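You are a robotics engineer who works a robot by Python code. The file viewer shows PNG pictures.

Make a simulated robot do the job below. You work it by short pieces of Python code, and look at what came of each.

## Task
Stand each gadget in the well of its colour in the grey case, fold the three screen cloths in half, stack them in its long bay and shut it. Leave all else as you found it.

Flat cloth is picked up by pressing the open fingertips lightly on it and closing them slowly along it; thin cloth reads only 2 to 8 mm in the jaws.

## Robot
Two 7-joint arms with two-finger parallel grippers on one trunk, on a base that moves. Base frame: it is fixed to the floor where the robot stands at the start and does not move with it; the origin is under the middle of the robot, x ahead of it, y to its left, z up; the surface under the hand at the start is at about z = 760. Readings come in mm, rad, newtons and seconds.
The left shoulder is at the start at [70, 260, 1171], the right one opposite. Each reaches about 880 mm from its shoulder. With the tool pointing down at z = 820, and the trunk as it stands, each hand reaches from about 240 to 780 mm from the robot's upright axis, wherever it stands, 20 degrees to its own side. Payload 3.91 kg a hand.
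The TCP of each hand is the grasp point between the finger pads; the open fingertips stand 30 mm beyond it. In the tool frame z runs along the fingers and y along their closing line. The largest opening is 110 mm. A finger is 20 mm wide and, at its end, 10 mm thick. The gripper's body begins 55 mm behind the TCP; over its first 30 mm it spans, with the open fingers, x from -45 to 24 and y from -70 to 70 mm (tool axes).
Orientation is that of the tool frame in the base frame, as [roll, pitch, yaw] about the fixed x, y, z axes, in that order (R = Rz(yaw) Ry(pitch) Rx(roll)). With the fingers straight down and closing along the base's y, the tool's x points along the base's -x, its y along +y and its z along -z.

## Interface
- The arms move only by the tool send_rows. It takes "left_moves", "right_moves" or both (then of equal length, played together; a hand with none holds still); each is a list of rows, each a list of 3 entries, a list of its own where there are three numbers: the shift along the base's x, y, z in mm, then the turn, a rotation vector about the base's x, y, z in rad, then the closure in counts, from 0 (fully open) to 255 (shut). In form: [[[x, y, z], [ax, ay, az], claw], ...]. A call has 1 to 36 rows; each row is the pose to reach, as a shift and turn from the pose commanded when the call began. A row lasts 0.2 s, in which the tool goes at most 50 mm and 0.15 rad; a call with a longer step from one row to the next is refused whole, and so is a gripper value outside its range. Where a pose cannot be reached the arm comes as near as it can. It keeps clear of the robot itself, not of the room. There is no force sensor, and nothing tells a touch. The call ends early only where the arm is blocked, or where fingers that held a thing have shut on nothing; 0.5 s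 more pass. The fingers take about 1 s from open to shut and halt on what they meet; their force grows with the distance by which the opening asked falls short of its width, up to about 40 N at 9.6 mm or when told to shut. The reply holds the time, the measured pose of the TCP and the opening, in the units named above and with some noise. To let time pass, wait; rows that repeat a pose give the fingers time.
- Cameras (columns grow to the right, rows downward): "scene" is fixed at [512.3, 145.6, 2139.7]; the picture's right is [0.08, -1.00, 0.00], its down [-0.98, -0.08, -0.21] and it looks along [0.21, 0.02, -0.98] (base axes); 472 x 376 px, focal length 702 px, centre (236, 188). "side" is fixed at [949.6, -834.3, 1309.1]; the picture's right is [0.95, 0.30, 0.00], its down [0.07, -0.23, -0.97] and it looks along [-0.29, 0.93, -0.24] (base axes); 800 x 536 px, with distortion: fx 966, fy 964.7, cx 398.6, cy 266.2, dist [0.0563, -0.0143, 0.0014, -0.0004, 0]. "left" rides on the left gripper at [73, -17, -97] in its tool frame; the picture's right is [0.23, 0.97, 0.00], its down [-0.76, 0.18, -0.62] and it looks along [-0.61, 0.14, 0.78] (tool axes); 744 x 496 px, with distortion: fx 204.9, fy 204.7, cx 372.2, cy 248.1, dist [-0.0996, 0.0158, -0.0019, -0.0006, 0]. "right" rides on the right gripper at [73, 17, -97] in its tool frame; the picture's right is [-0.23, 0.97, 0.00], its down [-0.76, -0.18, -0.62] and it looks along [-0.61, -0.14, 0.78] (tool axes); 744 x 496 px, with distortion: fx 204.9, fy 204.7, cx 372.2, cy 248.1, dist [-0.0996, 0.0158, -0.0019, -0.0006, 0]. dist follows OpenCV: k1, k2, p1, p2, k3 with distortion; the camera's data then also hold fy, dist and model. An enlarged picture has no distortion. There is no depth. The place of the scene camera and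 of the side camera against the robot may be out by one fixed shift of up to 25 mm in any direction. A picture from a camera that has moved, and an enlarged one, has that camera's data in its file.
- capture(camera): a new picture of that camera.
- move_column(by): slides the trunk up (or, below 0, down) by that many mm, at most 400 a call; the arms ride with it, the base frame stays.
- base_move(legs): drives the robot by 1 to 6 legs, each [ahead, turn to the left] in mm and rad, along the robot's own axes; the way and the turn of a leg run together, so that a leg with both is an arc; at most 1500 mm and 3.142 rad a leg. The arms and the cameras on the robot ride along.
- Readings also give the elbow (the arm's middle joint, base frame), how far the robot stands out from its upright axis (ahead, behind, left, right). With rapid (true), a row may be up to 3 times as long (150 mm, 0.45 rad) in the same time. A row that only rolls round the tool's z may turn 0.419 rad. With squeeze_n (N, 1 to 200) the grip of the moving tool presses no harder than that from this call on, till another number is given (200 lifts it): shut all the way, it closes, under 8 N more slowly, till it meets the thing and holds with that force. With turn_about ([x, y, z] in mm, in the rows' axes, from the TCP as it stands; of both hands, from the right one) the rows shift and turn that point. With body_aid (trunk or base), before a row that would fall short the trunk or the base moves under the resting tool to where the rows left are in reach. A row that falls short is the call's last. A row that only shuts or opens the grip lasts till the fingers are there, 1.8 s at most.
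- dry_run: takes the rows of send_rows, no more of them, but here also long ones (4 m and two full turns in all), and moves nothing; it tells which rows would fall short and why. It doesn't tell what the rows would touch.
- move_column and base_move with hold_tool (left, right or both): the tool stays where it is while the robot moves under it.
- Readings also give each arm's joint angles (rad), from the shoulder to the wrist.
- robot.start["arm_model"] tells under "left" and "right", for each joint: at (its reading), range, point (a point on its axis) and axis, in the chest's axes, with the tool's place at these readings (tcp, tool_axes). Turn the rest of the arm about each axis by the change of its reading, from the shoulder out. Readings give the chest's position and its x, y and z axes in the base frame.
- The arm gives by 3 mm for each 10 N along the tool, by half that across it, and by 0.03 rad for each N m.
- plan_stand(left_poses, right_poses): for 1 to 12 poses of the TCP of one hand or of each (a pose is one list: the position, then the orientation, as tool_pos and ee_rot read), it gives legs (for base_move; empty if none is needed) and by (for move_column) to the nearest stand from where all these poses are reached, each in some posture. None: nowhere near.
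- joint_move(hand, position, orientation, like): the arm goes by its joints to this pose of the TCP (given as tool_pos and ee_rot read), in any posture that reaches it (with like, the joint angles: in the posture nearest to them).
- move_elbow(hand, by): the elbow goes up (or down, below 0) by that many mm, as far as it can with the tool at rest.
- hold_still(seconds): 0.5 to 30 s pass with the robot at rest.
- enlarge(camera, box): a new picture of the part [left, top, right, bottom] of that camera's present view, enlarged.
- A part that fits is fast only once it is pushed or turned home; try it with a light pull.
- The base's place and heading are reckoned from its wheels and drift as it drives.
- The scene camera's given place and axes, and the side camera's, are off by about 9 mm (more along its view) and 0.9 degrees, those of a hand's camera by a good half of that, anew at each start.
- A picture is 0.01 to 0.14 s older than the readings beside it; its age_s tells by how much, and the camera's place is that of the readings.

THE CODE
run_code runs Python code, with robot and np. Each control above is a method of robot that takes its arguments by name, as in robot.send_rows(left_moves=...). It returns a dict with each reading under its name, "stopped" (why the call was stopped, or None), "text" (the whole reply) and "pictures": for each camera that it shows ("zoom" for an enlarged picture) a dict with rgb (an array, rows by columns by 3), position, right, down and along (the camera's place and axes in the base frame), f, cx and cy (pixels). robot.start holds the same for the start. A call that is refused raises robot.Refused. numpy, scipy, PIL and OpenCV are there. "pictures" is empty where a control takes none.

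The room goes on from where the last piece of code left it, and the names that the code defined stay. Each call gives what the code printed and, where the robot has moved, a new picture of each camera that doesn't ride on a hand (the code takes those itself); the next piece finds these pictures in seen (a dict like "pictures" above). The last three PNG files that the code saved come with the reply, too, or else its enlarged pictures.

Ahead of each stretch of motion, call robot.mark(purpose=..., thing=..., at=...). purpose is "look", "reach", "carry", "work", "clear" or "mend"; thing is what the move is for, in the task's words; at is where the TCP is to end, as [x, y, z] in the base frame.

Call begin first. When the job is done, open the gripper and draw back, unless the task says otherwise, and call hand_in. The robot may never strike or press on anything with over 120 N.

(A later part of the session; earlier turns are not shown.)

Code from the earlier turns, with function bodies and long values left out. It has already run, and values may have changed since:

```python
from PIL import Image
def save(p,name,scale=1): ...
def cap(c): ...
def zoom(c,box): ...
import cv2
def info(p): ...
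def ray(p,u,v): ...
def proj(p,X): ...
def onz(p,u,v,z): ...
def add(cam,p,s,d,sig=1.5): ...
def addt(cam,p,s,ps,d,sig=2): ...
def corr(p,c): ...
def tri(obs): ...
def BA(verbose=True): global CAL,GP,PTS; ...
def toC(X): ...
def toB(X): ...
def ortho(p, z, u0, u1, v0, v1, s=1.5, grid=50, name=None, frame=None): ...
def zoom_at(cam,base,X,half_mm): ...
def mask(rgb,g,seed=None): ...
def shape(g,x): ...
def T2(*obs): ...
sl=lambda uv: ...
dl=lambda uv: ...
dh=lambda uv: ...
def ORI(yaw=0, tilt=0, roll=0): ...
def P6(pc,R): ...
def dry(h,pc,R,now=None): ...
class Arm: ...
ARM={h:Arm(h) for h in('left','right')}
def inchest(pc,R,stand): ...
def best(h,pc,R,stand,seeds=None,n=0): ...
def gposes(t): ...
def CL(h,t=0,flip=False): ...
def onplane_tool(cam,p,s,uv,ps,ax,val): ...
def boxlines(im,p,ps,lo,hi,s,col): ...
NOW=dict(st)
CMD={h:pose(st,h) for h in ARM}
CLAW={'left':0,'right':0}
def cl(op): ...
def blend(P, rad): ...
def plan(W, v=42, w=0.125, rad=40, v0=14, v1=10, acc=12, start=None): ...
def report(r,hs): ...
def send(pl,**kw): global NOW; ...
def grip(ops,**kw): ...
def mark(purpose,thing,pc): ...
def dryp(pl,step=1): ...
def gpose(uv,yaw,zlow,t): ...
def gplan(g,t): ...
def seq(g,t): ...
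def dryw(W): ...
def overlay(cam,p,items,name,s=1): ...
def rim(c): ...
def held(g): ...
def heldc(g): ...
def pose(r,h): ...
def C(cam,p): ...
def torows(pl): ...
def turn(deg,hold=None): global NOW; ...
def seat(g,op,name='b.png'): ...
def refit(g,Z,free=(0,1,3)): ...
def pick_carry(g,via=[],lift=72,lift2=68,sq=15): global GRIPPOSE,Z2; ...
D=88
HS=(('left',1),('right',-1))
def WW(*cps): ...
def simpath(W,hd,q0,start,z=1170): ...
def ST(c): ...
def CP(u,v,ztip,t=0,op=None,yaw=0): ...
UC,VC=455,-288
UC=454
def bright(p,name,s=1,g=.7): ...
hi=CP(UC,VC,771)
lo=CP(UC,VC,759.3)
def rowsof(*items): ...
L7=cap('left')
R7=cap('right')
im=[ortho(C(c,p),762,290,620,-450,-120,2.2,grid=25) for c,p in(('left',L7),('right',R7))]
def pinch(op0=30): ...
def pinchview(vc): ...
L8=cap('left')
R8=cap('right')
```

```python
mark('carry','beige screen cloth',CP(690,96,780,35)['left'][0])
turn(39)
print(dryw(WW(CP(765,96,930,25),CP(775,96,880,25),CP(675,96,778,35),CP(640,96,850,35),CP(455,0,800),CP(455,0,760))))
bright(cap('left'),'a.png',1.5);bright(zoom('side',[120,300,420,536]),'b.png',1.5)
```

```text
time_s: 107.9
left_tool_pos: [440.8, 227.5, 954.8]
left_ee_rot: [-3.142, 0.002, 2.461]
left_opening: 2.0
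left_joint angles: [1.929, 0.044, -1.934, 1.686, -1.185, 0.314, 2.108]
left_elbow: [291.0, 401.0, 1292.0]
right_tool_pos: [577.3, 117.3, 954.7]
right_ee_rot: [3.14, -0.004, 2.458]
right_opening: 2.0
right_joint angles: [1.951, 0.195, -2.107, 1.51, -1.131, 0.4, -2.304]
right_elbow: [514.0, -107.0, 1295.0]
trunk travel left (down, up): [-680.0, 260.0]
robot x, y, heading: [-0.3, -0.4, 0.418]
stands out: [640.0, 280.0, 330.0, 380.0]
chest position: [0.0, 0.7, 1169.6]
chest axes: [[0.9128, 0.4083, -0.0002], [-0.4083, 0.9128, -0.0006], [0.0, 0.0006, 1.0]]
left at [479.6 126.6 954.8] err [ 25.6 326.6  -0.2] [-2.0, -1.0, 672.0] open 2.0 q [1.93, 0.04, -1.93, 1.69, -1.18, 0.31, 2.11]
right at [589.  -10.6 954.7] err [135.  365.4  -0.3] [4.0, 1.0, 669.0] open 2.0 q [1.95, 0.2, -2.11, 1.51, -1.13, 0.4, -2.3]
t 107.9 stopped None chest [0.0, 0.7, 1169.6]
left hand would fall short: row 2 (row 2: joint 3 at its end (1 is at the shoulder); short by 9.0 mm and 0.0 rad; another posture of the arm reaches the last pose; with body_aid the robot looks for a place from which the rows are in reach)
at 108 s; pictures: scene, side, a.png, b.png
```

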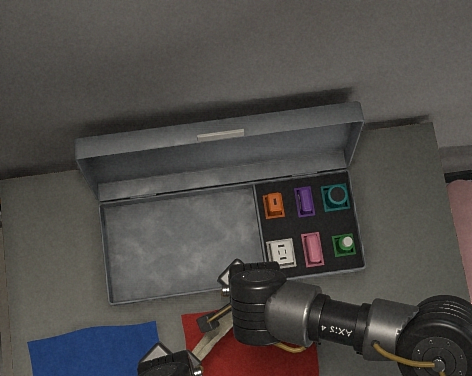

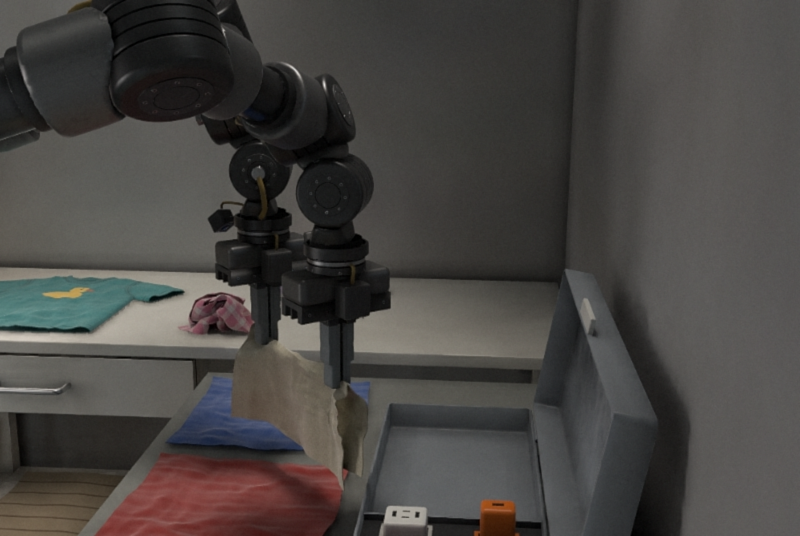

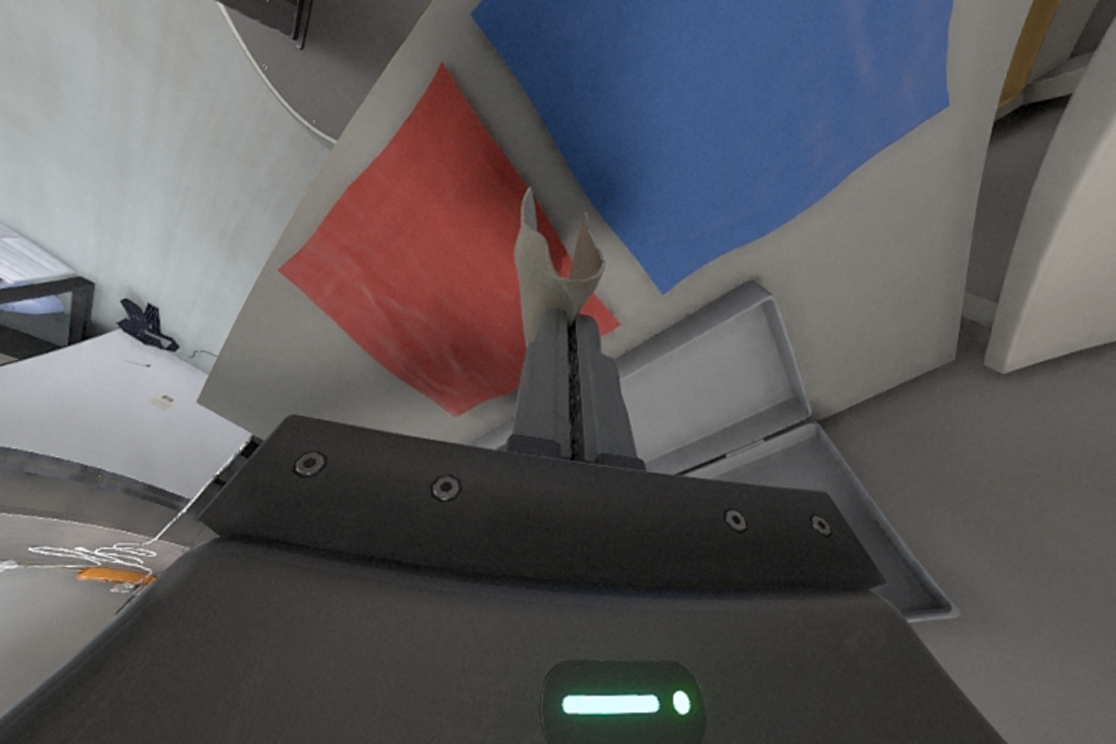

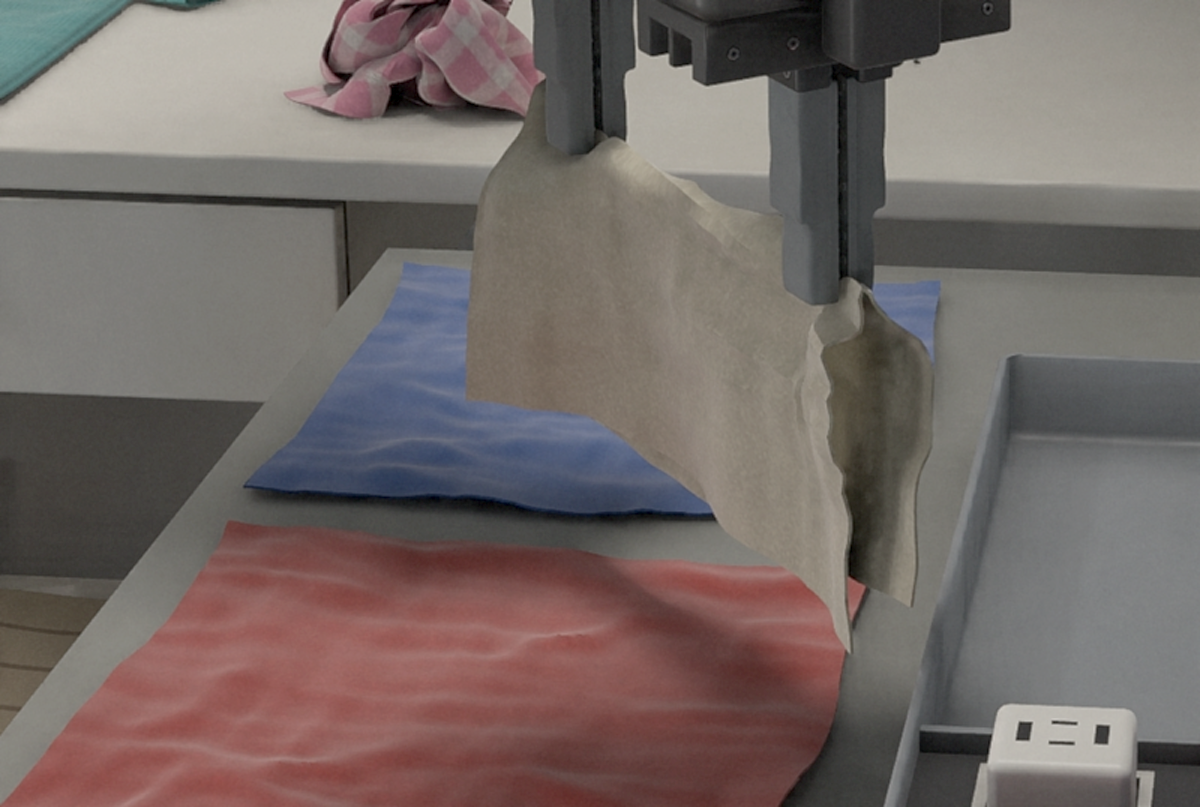

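```python
L9=cap('left');q=C('left',L9)
for n,uv,z,ref in(('b_fl',(949,105),764.4,(575.9,418.6)),('b_fr',(664,294),765.6,(581,169.7)),('r_fl',(621,324),764.7,(584.8,120.4)),('r_nl',(443,63),763,(331.1,138.3)),('b_nr',(471,13),763,(328,169.2)),('t_fl',(955,359),760,(900,447))):
    print(n,toC(onz(q,uv[0]/1.5,uv[1]/1.5,z))[:2]-ref)
def planC(wps,start=None,**kw):
    # wps: (u,v,ztip,tilt,yaw,opening); both hands move as one rigid pair
    def mid(c): return (c['left'][0]+c['right'][0])/2,c['left'][1]
    st0={'left':((CMD['left'][0]+CMD['right'][0])/2,CMD['left'][1],CLAW['left'])}
    kw.setdefault('v',36);kw.setdefault('w',.1)
    p=plan({'left':[(*mid(CP(u,v,z,t,yaw=y)),o) for u,v,z,t,y,o in wps]},start=st0,**kw)['left']
    return {h:[(P+s*D*R[:,0],R,c) for P,R,c in p] for h,s in HS}
VB=96
for t in(35,40,45):
    pl=planC([(690,VB-5,925,18,5,None),(788,VB,888,t,0,None),(660,VB,777,20,0,None),(640,VB,850,20,0,None)],rad=[60,0,0])
    print(t,len(pl['left']),dryp(pl))
```

```text
b_fl [ 1.4 -1.8]
b_fr [0.6 0.4]
r_fl [-0.  -1.2]
r_nl [ 3.2 -3.4]
b_nr [ 1.2 -0.9]
t_fl [ 1.4 -0.8]
35 19 every row is in reach
40 20 every row is in reach
45 20 every row is in reach
at 109 s; pictures: scene, side
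```

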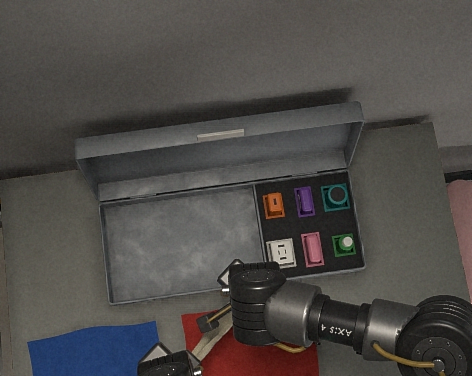

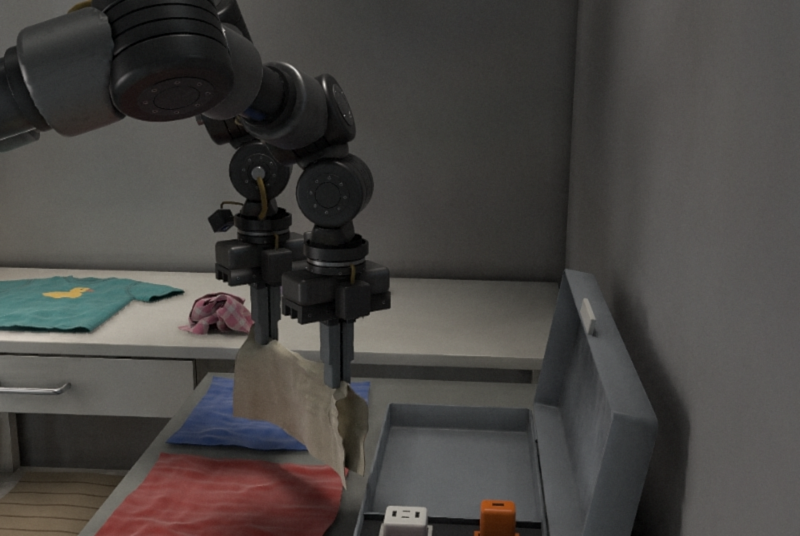

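```python
send(planC([(690,VB-2,932,18,3,None),(786,VB,890,38,0,None)],rad=[50],v=32,v1=6))
def bayview(n=1.5):
    bright(zoom('side',[340,330,600,536]),'a.png',n);bright(cap('left'),'b.png',1.5)
bayview()
```

```text
left at [767.7 183.4 913.2] err [ 0.2 -0.6 -0.4] [0.0, -0.0, -3.0] open 2.0 q [1.66, -0.12, -2.2, 0.75, -0.7, 0.03, 0.88]
right at [767.8   7.9 913.4] err [ 0.2 -0.1 -0.2] [1.0, 4.0, 2.0] open 2.0 q [1.75, 0.09, -2.19, 1.13, -0.91, -0.22, -1.84]
t 111.7 stopped None chest [0.4, 0.1, 1168.7]
at 112 s; pictures: scene, side, a.png, b.png
```

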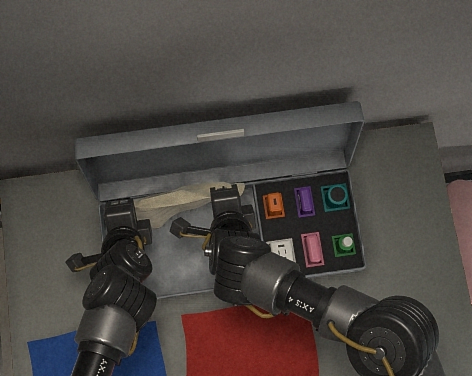

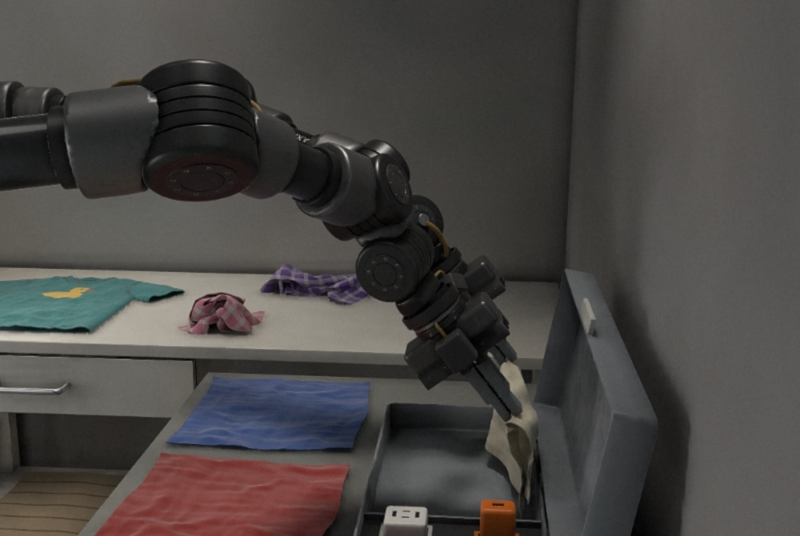

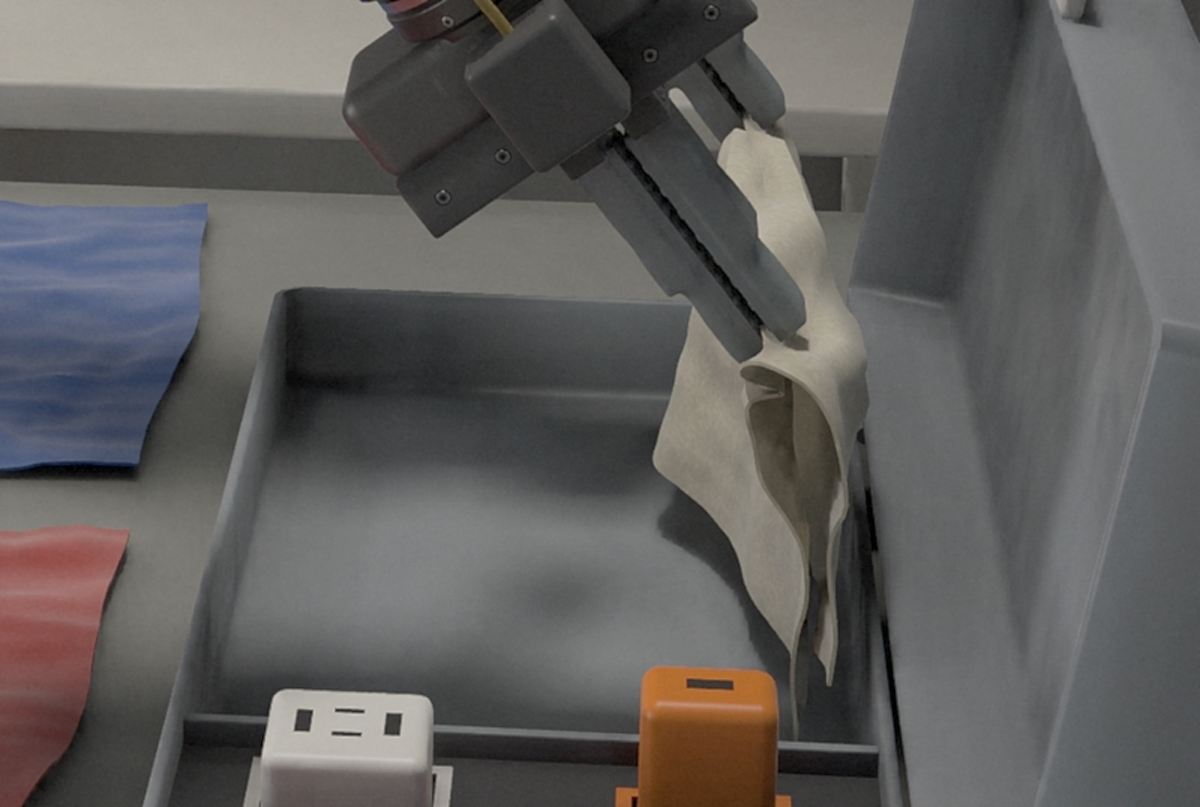

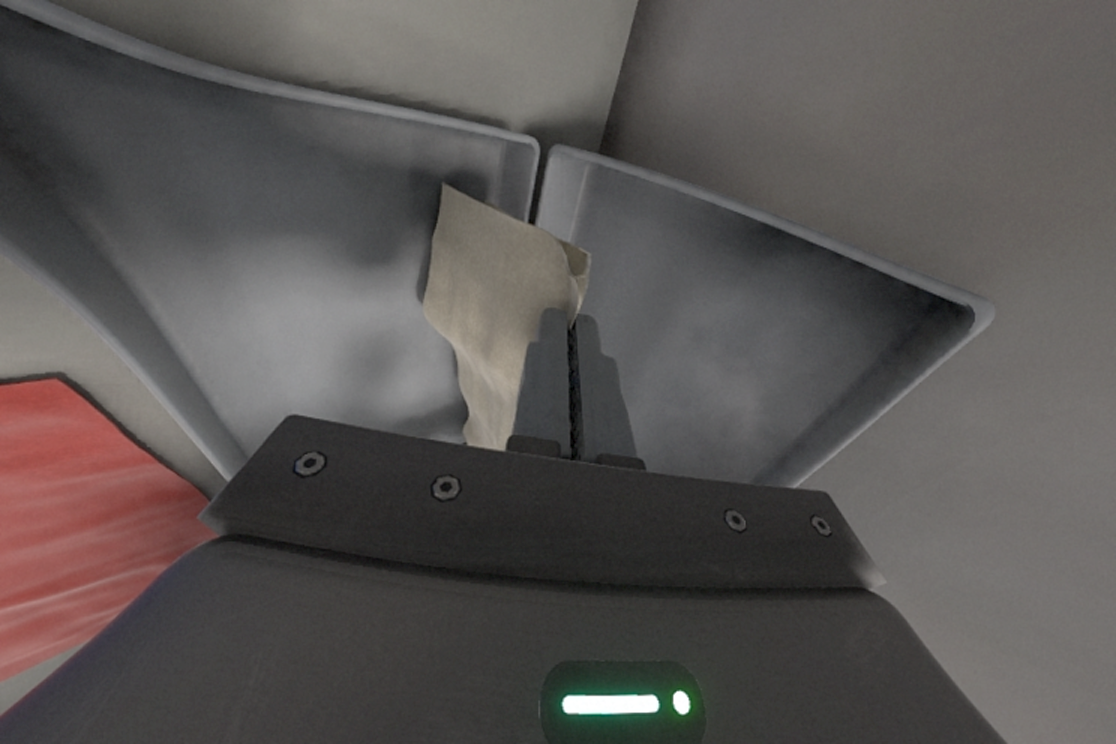

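```python
mark('carry','beige screen cloth',CP(660,VB,778,20)['left'][0])
send(planC([(760,VB,873,35,0,None),(722,VB,841,30,0,None)],rad=[20],v=16,v0=10,v1=10))
bayview()
```

```text
left at [707.1 183.6 867. ] err [ 0.1 -0.4  0. ] [-3.0, 2.0, 4.0] open 2.0 q [1.63, -0.02, -2.08, 0.98, -0.83, -0.08, 0.9]
right at [706.7   7.8 866.7] err [-0.3 -0.2 -0.3] [6.0, -3.0, 4.0] open 2.0 q [1.71, 0.12, -2.15, 1.3, -0.97, -0.24, -1.74]
t 114.1 stopped None chest [0.3, 0.2, 1169.8]
at 114 s; pictures: scene, side, a.png, b.png
```

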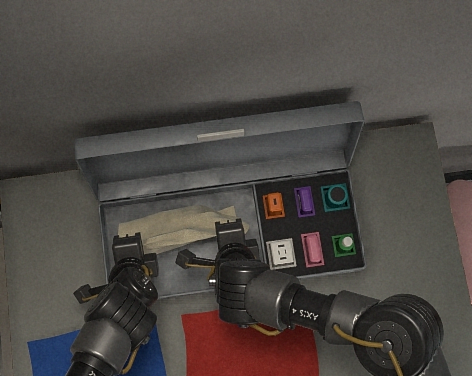

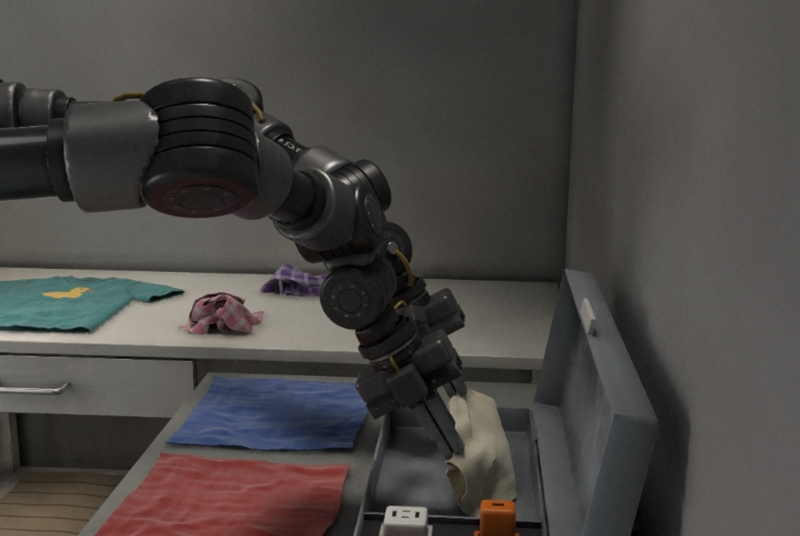

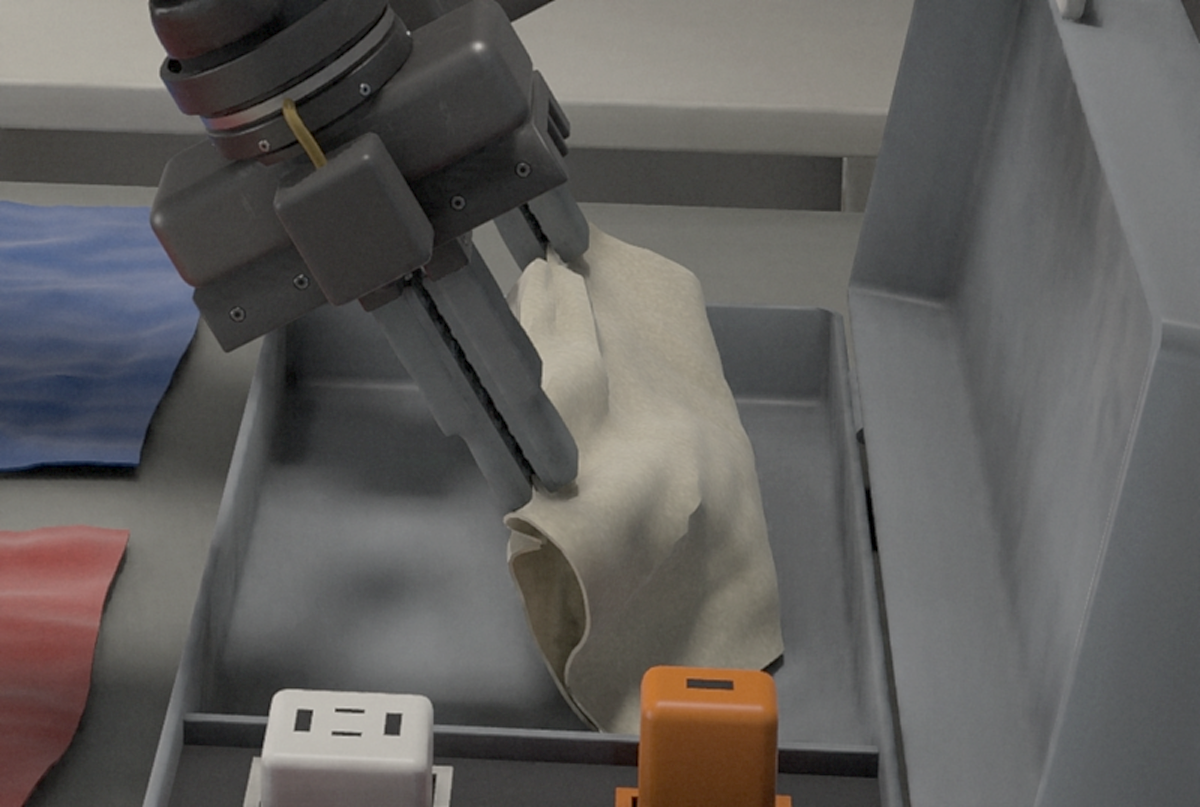

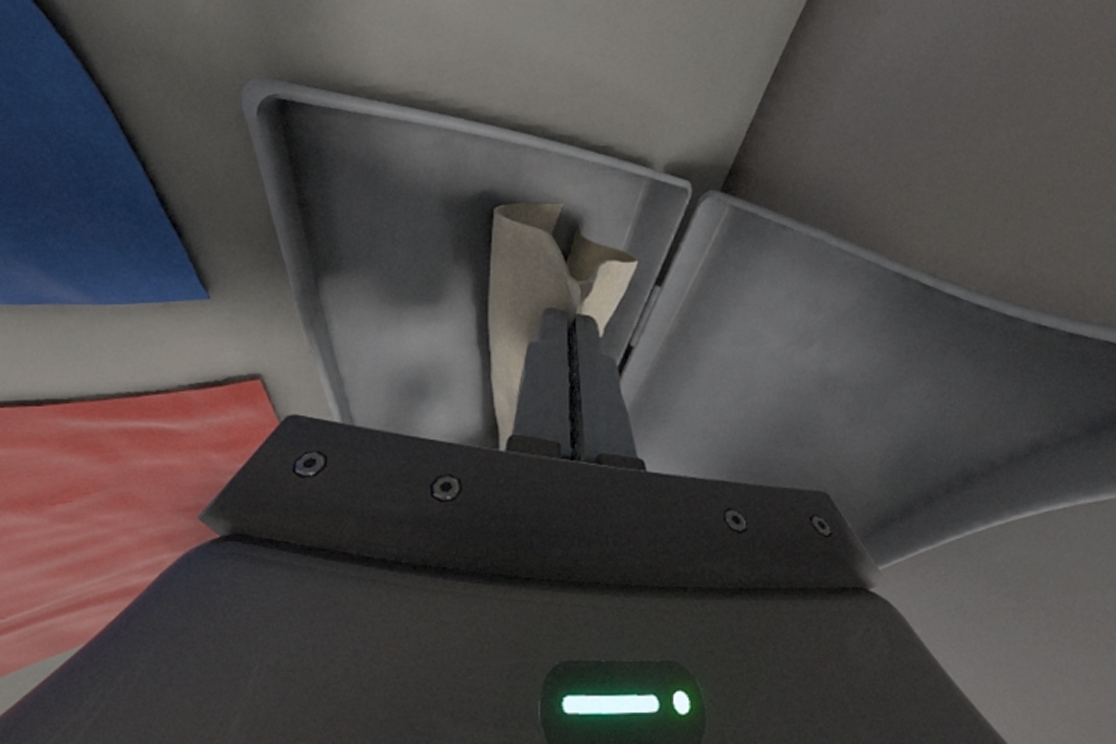

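```python
send(planC([(676,VB,824,24,0,None),(658,VB,779,18,0,None)],rad=[22],v=16,v0=10,v1=6))
bayview();bright(zoom('scene',[90,170,280,310]),'c.png',2)
```

```text
left at [648.5 183.  807. ] err [-0.3 -1.  -0.5] [2.0, 0.0, 2.0] open 2.0 q [1.57, -0.02, -2.1, 1.03, -0.92, 0.01, 0.94]
right at [648.7   7.9 807.9] err [-0.  -0.1  0.4] [3.0, -5.0, 3.0] open 2.2 q [1.62, 0.13, -2.13, 1.32, -1.0, -0.14, -1.71]
t 116.0 stopped None chest [0.2, 0.1, 1170.8]
at 116 s; pictures: scene, side, a.png, b.png, c.png
```

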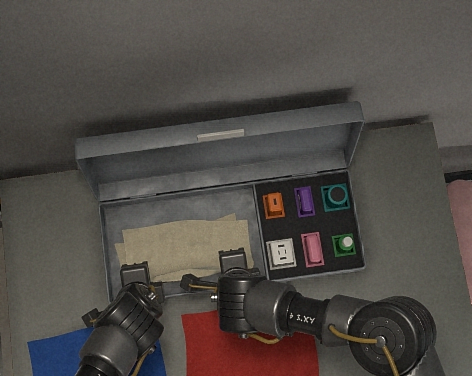

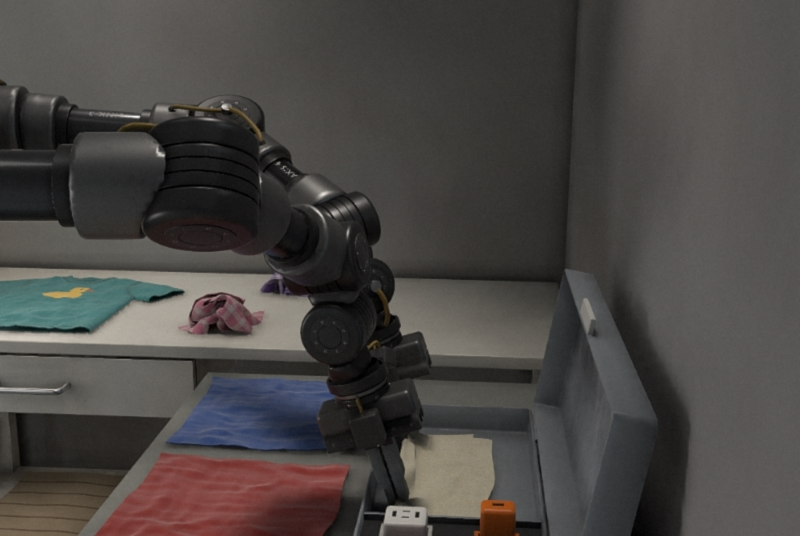

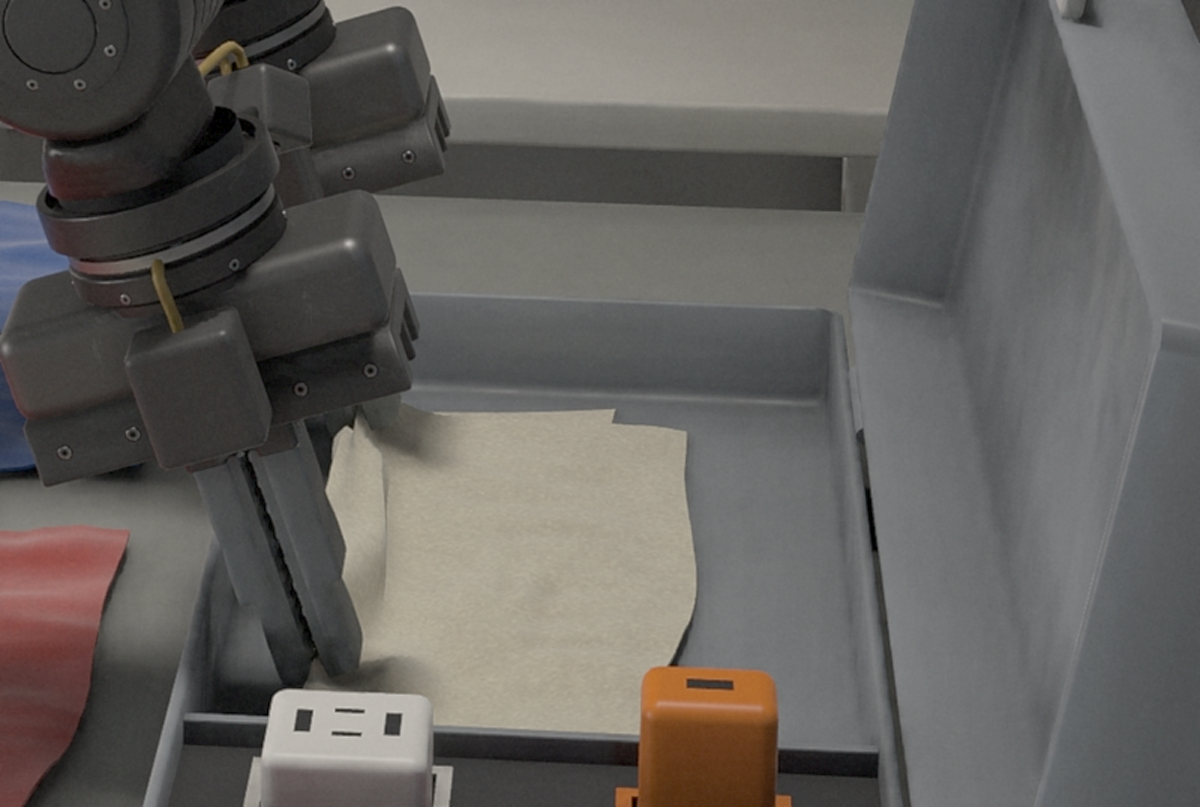

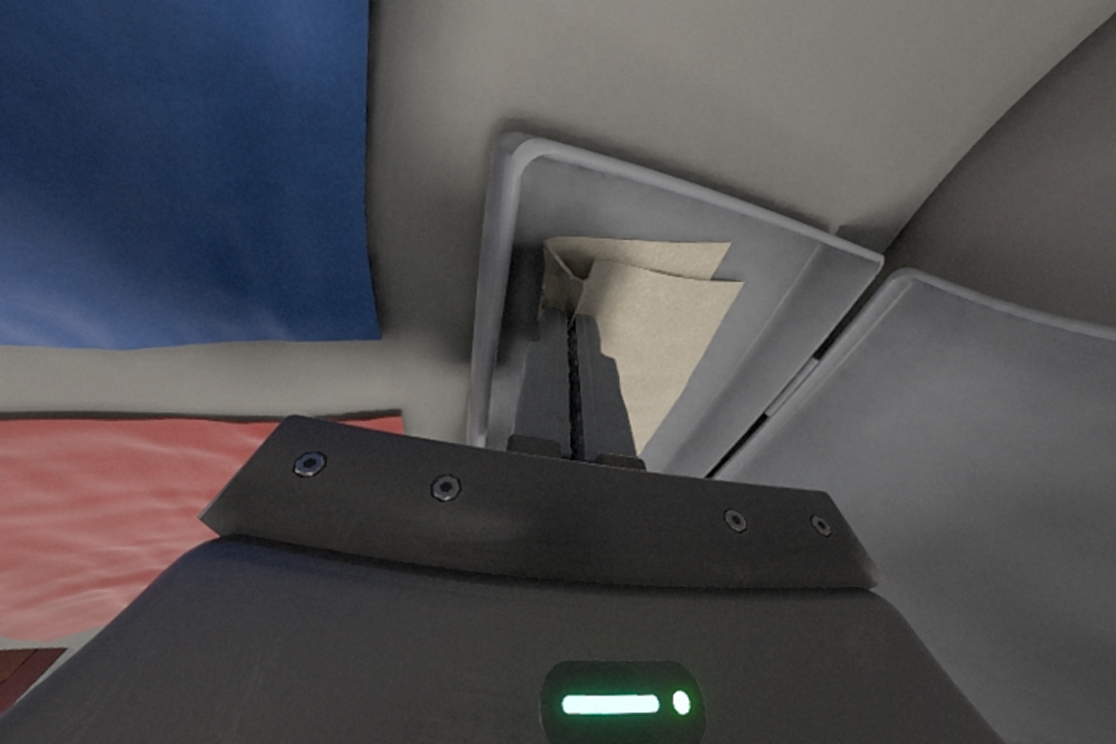

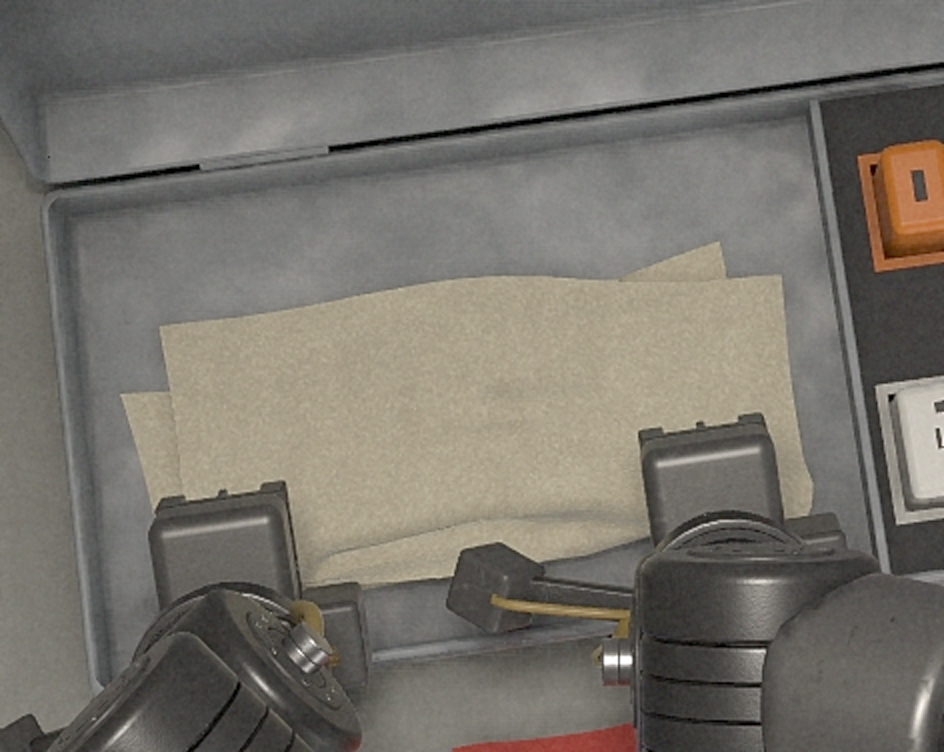

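```python
mark('clear','beige screen cloth',CP(640,VB,850,14)['left'][0])
grip({'left':18,'right':18})
send(planC([(652,VB,812,16,0,None),(610,VB-20,850,10,0,30)],rad=[20],v=26,v0=10,v1=14))
def baytop(name='a.png',z=768):
    Z=zoom('scene',[90,170,280,310]);ortho(C('scene',Z),z,610,830,-70,260,4,grid=25,name=name);return Z
baytop();bright(zoom('side',[340,380,560,536]),'b.png',1.5);bright(cap('left'),'c.png',1.5)
```

```text
left at [648.8 183.5 807.6] err [ 0.1 -0.5  0.1] [3.0, 0.0, 2.0] open 18.0 q [1.57, -0.02, -2.1, 1.03, -0.92, 0.01, 0.94]
right at [649.1   7.6 807.6] err [ 0.3 -0.4  0.1] [2.0, 4.0, 3.0] open 18.2 q [1.62, 0.13, -2.13, 1.32, -1.0, -0.13, -1.72]
t 116.8 stopped None chest [0.3, 0.1, 1170.8]
left at [605.1 163.8 879.8] err [ 0.3 -0.2  0.3] [-2.0, -0.0, 2.0] open 31.0 q [1.7, 0.0, -1.99, 1.2, -1.13, 0.13, 1.03]
right at [605.  -12.5 879.2] err [ 0.2 -0.5 -0.3] [0.0, -2.0, 3.0] open 31.1 q [1.76, 0.22, -2.03, 1.54, -1.15, 0.02, -1.63]
t 118.5 stopped None chest [0.5, 0.1, 1170.8]
at 119 s; pictures: scene, side, a.png, b.png, c.png
```

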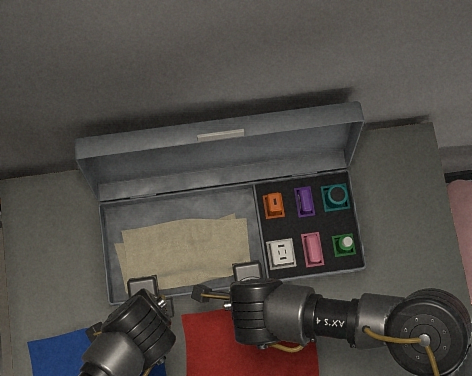

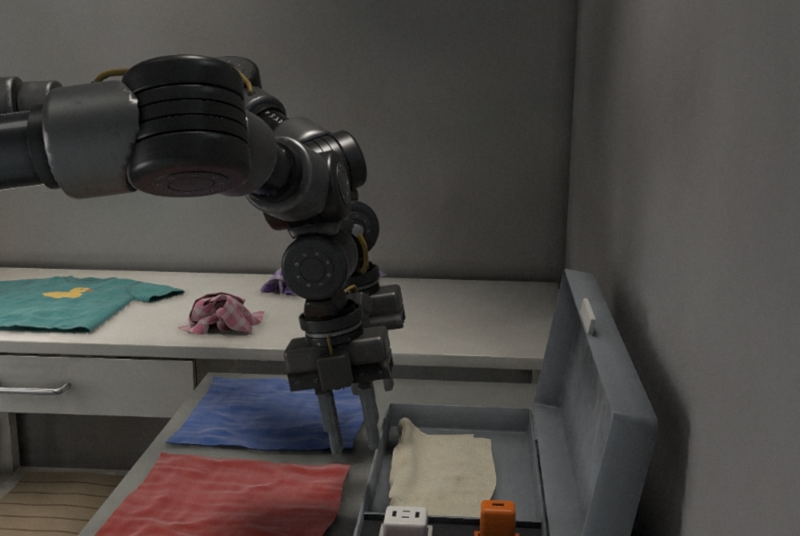

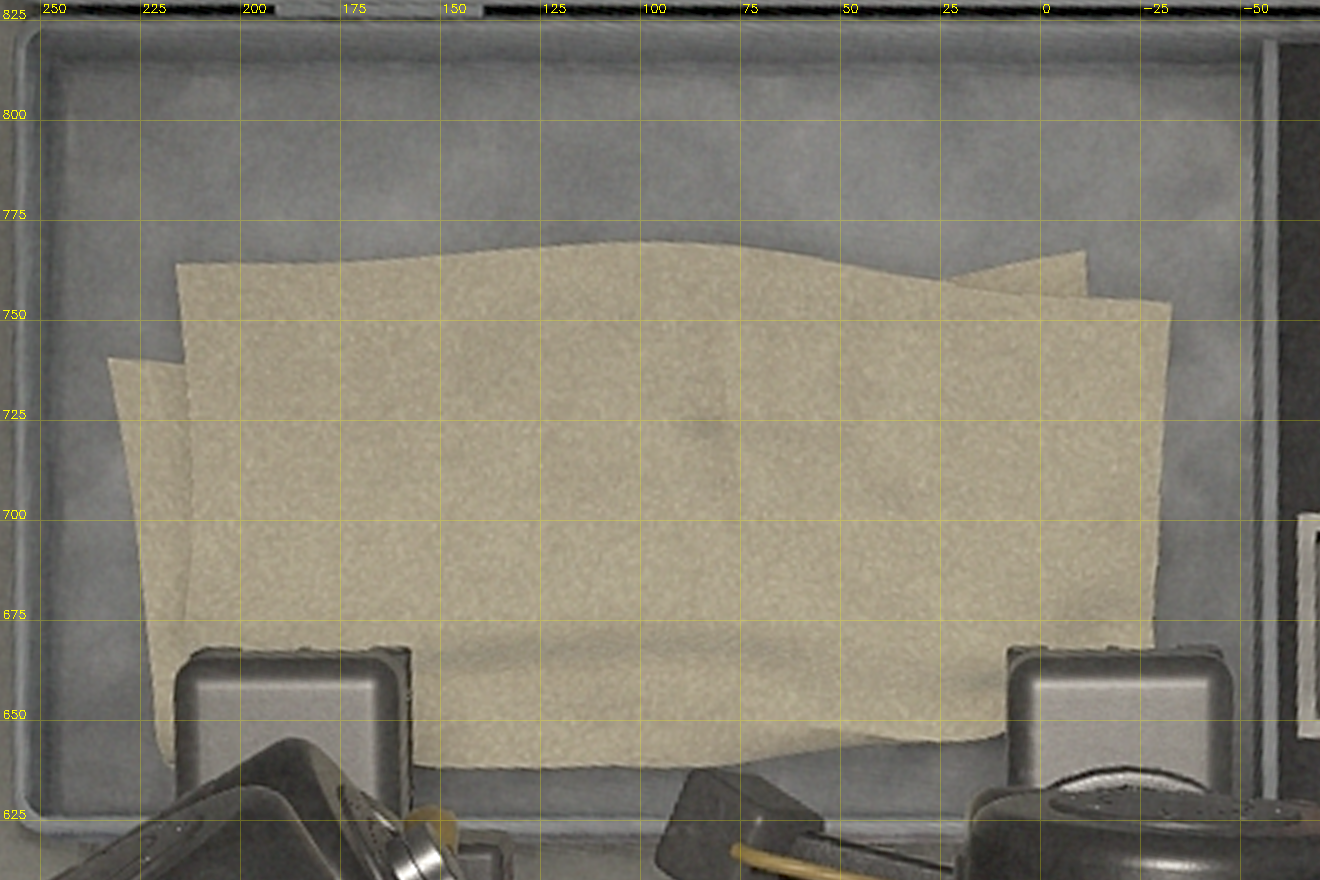

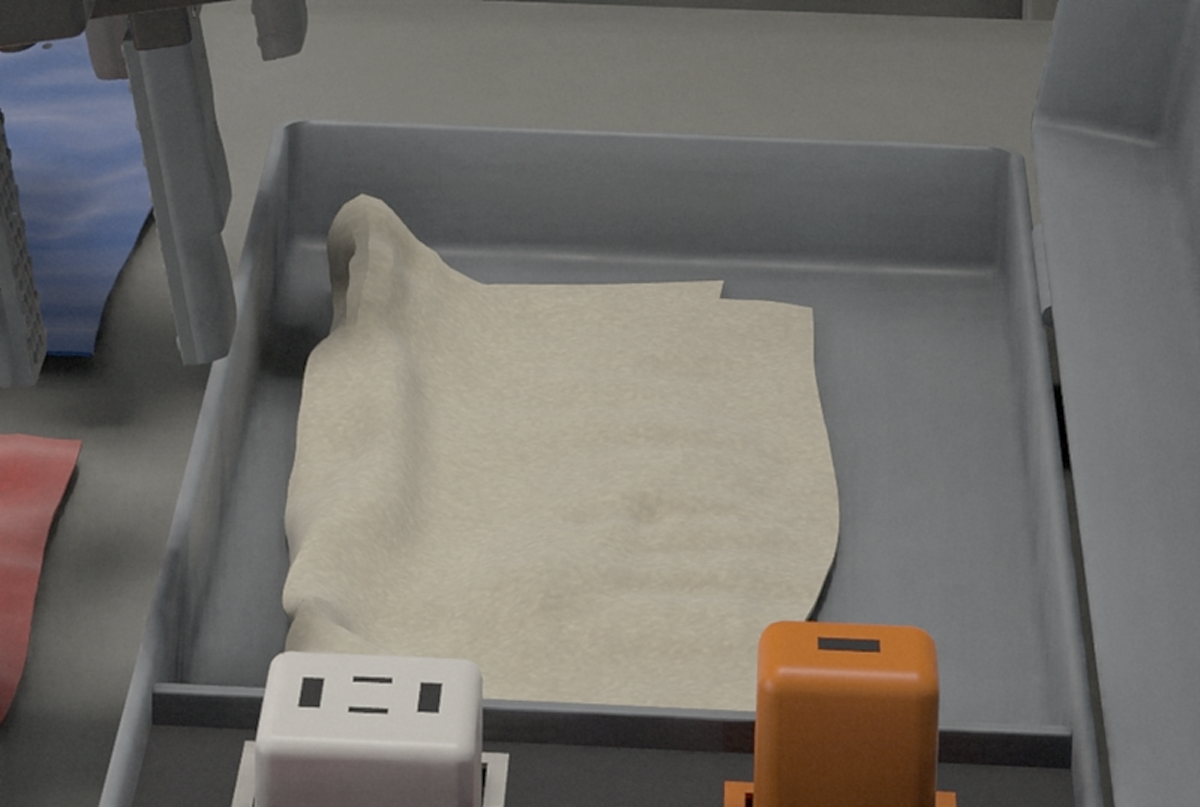

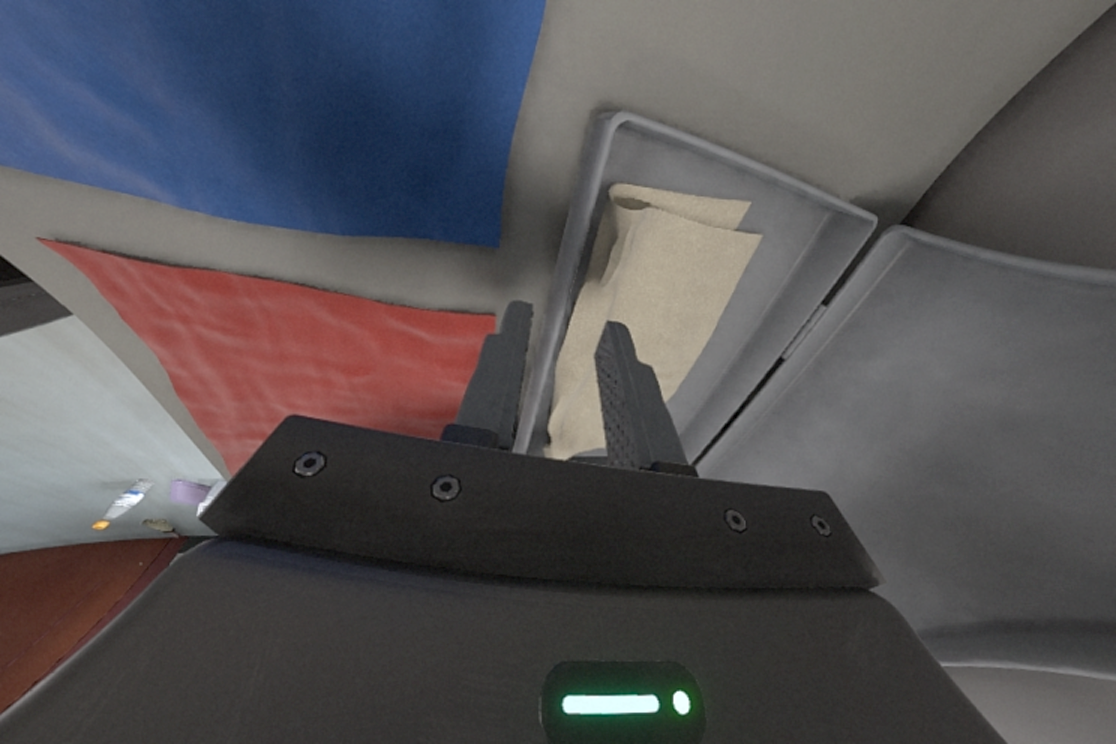

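```python
def TP(h,u,v,z,t,op=None):
    R=CL(h,t,flip=(h=='right'));return (np.array([u,v,z])-30*toC(R[:,2]),R,op)
W={'left':[TP('left',735,197,822,32,0),TP('left',763,199,782,35,0)],'right':[TP('right',742,-7,822,32,0),TP('right',770.5,-7,782,35,0)]}
t_=dryw({h:W[h]+[TP(h,763 if h=='left' else 770.5,212 if h=='left' else -18,768,35)] for h in W});print(t_);assert 'short' not in t_
mark('mend','beige screen cloth',TP('left',763,199,768,35)[0])
send(plan(W,rad=[30],v=32))
for h,n in(('left','a.png'),('right','b.png')):
    Z=zoom(h,[290,130,470,260]);im=np.clip(255*(cv2.resize(Z['rgb'],None,fx=1.5,fy=1.5,interpolation=cv2.INTER_CUBIC)/255.)**.8,0,255).astype(np.uint8)
    u,v=(756,199) if h=='left' else (763.5,-7)
    p=proj(C(h,Z),toB([[u,v-10,766],[u,v+10,766]]))*1.5;cv2.line(im,tuple(p[0].astype(int).tolist()),tuple(p[1].astype(int).tolist()),(255,0,0),2);Image.fromarray(im).save(n)
```

```text
every row is in reach
left at [745.8 198.6 806.6] err [-0.  -0.4  0. ] [-2.0, 1.0, -0.0] open 0.0 q [1.47, -0.1, -2.16, 0.67, -0.64, -0.04, 0.77]
right at [753.3  -7.  806.6] err [-0. -0.  0.] [3.0, 2.0, -0.0] open 0.0 q [1.55, 0.11, -2.17, 1.06, -0.82, -0.31, -1.92]
t 120.6 stopped None chest [0.4, 0.1, 1169.2]
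at 121 s; pictures: scene, side, a.png, b.png
```

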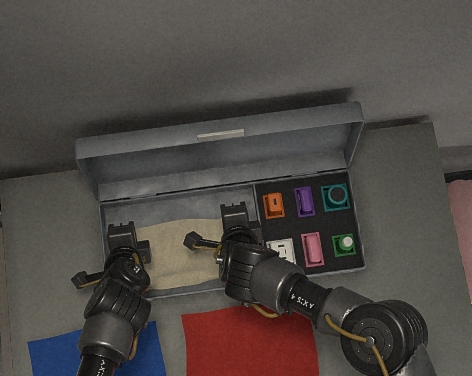

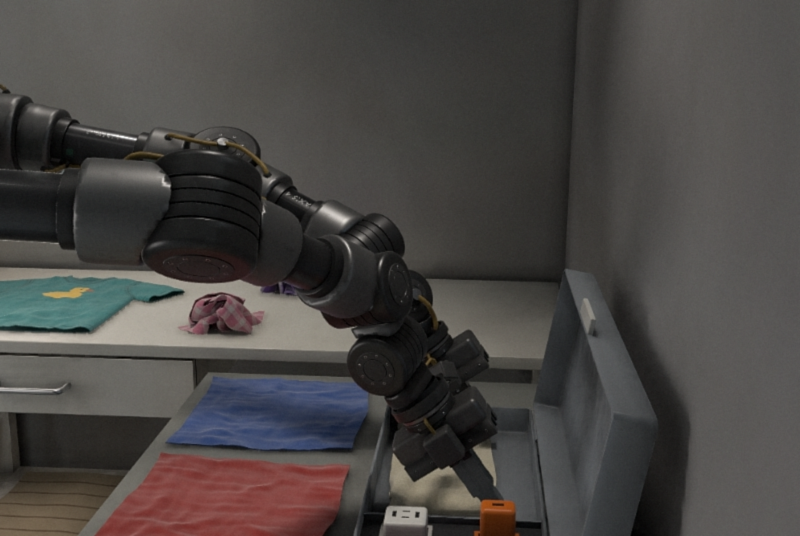

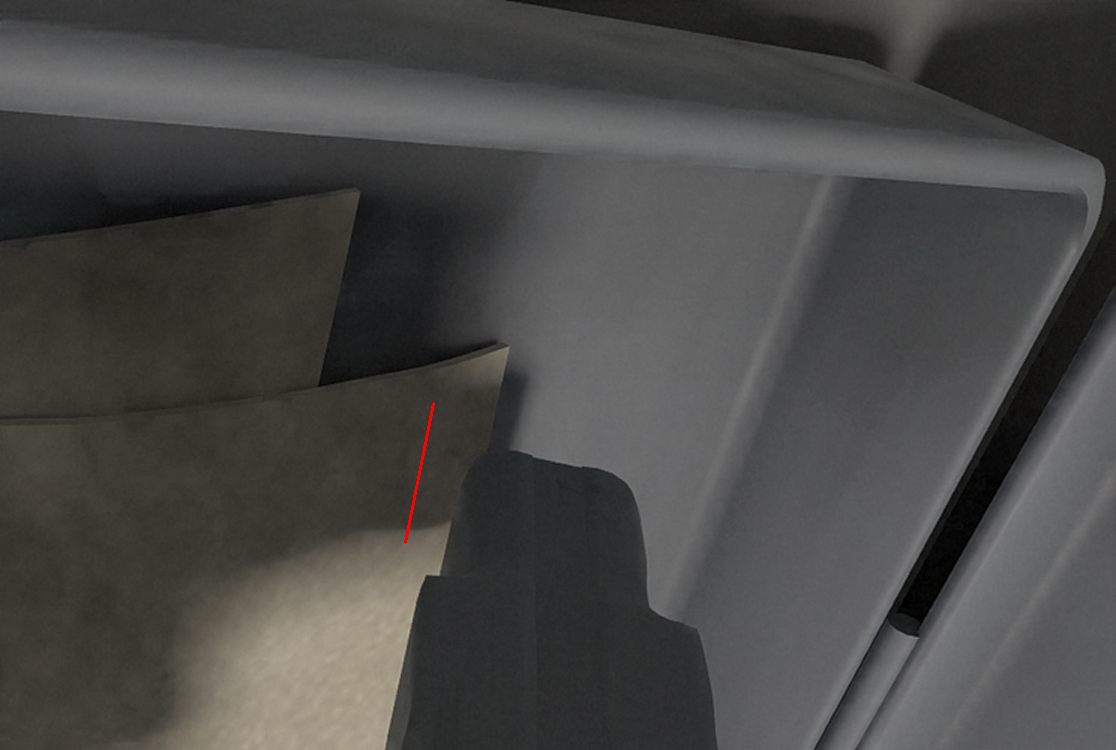

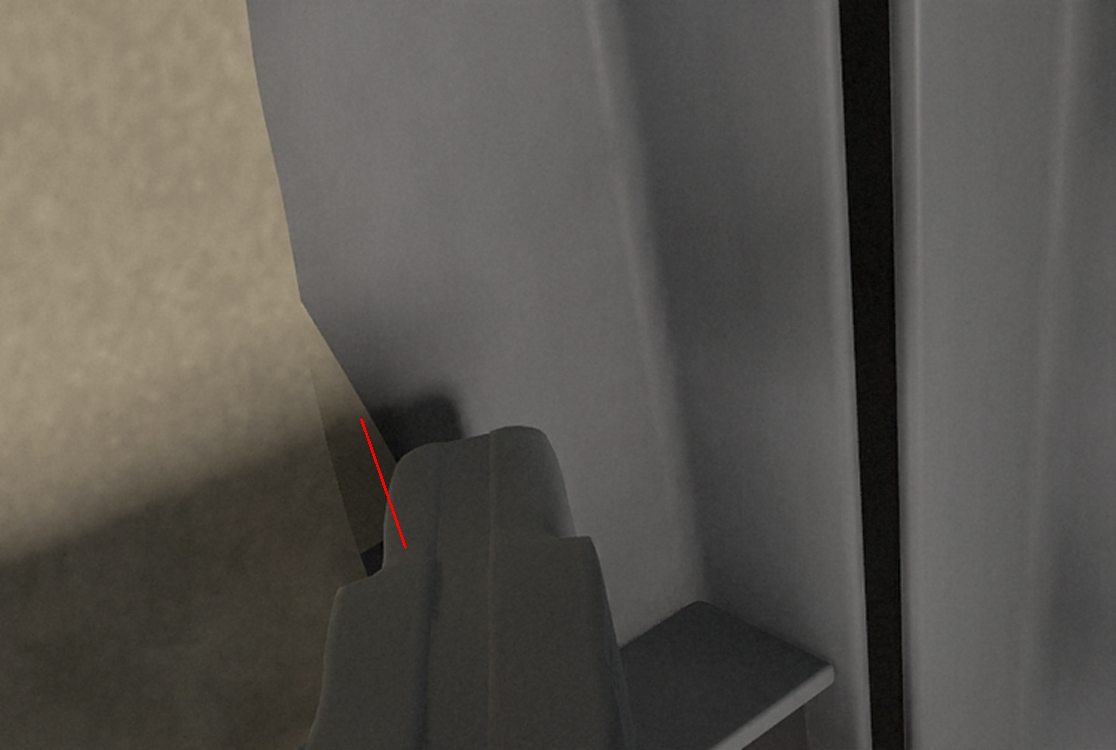

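```python
send(plan({'left':[TP('left',763,199,768,35)],'right':[TP('right',770,-5,768,35)]},v=8,v0=8,v1=3))
zl=[pose(NOW,h)[0][2]-CMD[h][0][2] for h in ARM];print(zl)
assert min(zl)>0.7
send(plan({'left':[TP('left',764,210,768,35)],'right':[TP('right',771,-16,768,35)]},v=3,v0=3,v1=3))
baytop();bright(cap('left'),'b.png',1.5);bright(zoom('right',[290,130,470,260]),'c.png',1.2)
```

```text
left at [745.8 198.7 795.2] err [-0.  -0.3  2.6] [-1.0, -4.0, -0.0] open 0.0 q [1.44, -0.11, -2.17, 0.62, -0.62, -0.03, 0.75]
right at [753.   -6.1 795.8] err [ 0.2 -1.1  3.2] [4.0, -5.0, -2.0] open 0.0 q [1.53, 0.1, -2.18, 1.03, -0.79, -0.31, -1.92]
t 121.7 stopped None chest [-0.9, -0.5, 1169.4]
[np.float64(2.6254386713303575), np.float64(3.2254386713302665)]
left at [745.9 207.2 795.2] err [-0.9 -2.8  2.6] [-8.0, -6.0, -4.0] open 0.0 q [1.44, -0.09, -2.16, 0.64, -0.61, -0.03, 0.74]
right at [752.9 -14.1 795.7] err [-0.9  1.9  3.1] [12.0, -1.0, 2.0] open 0.0 q [1.53, 0.13, -2.18, 1.05, -0.78, -0.32, -1.93]
t 122.8 stopped None chest [-1.3, -0.4, 1169.2]
at 123 s; pictures: scene, side, a.png, b.png, c.png
```

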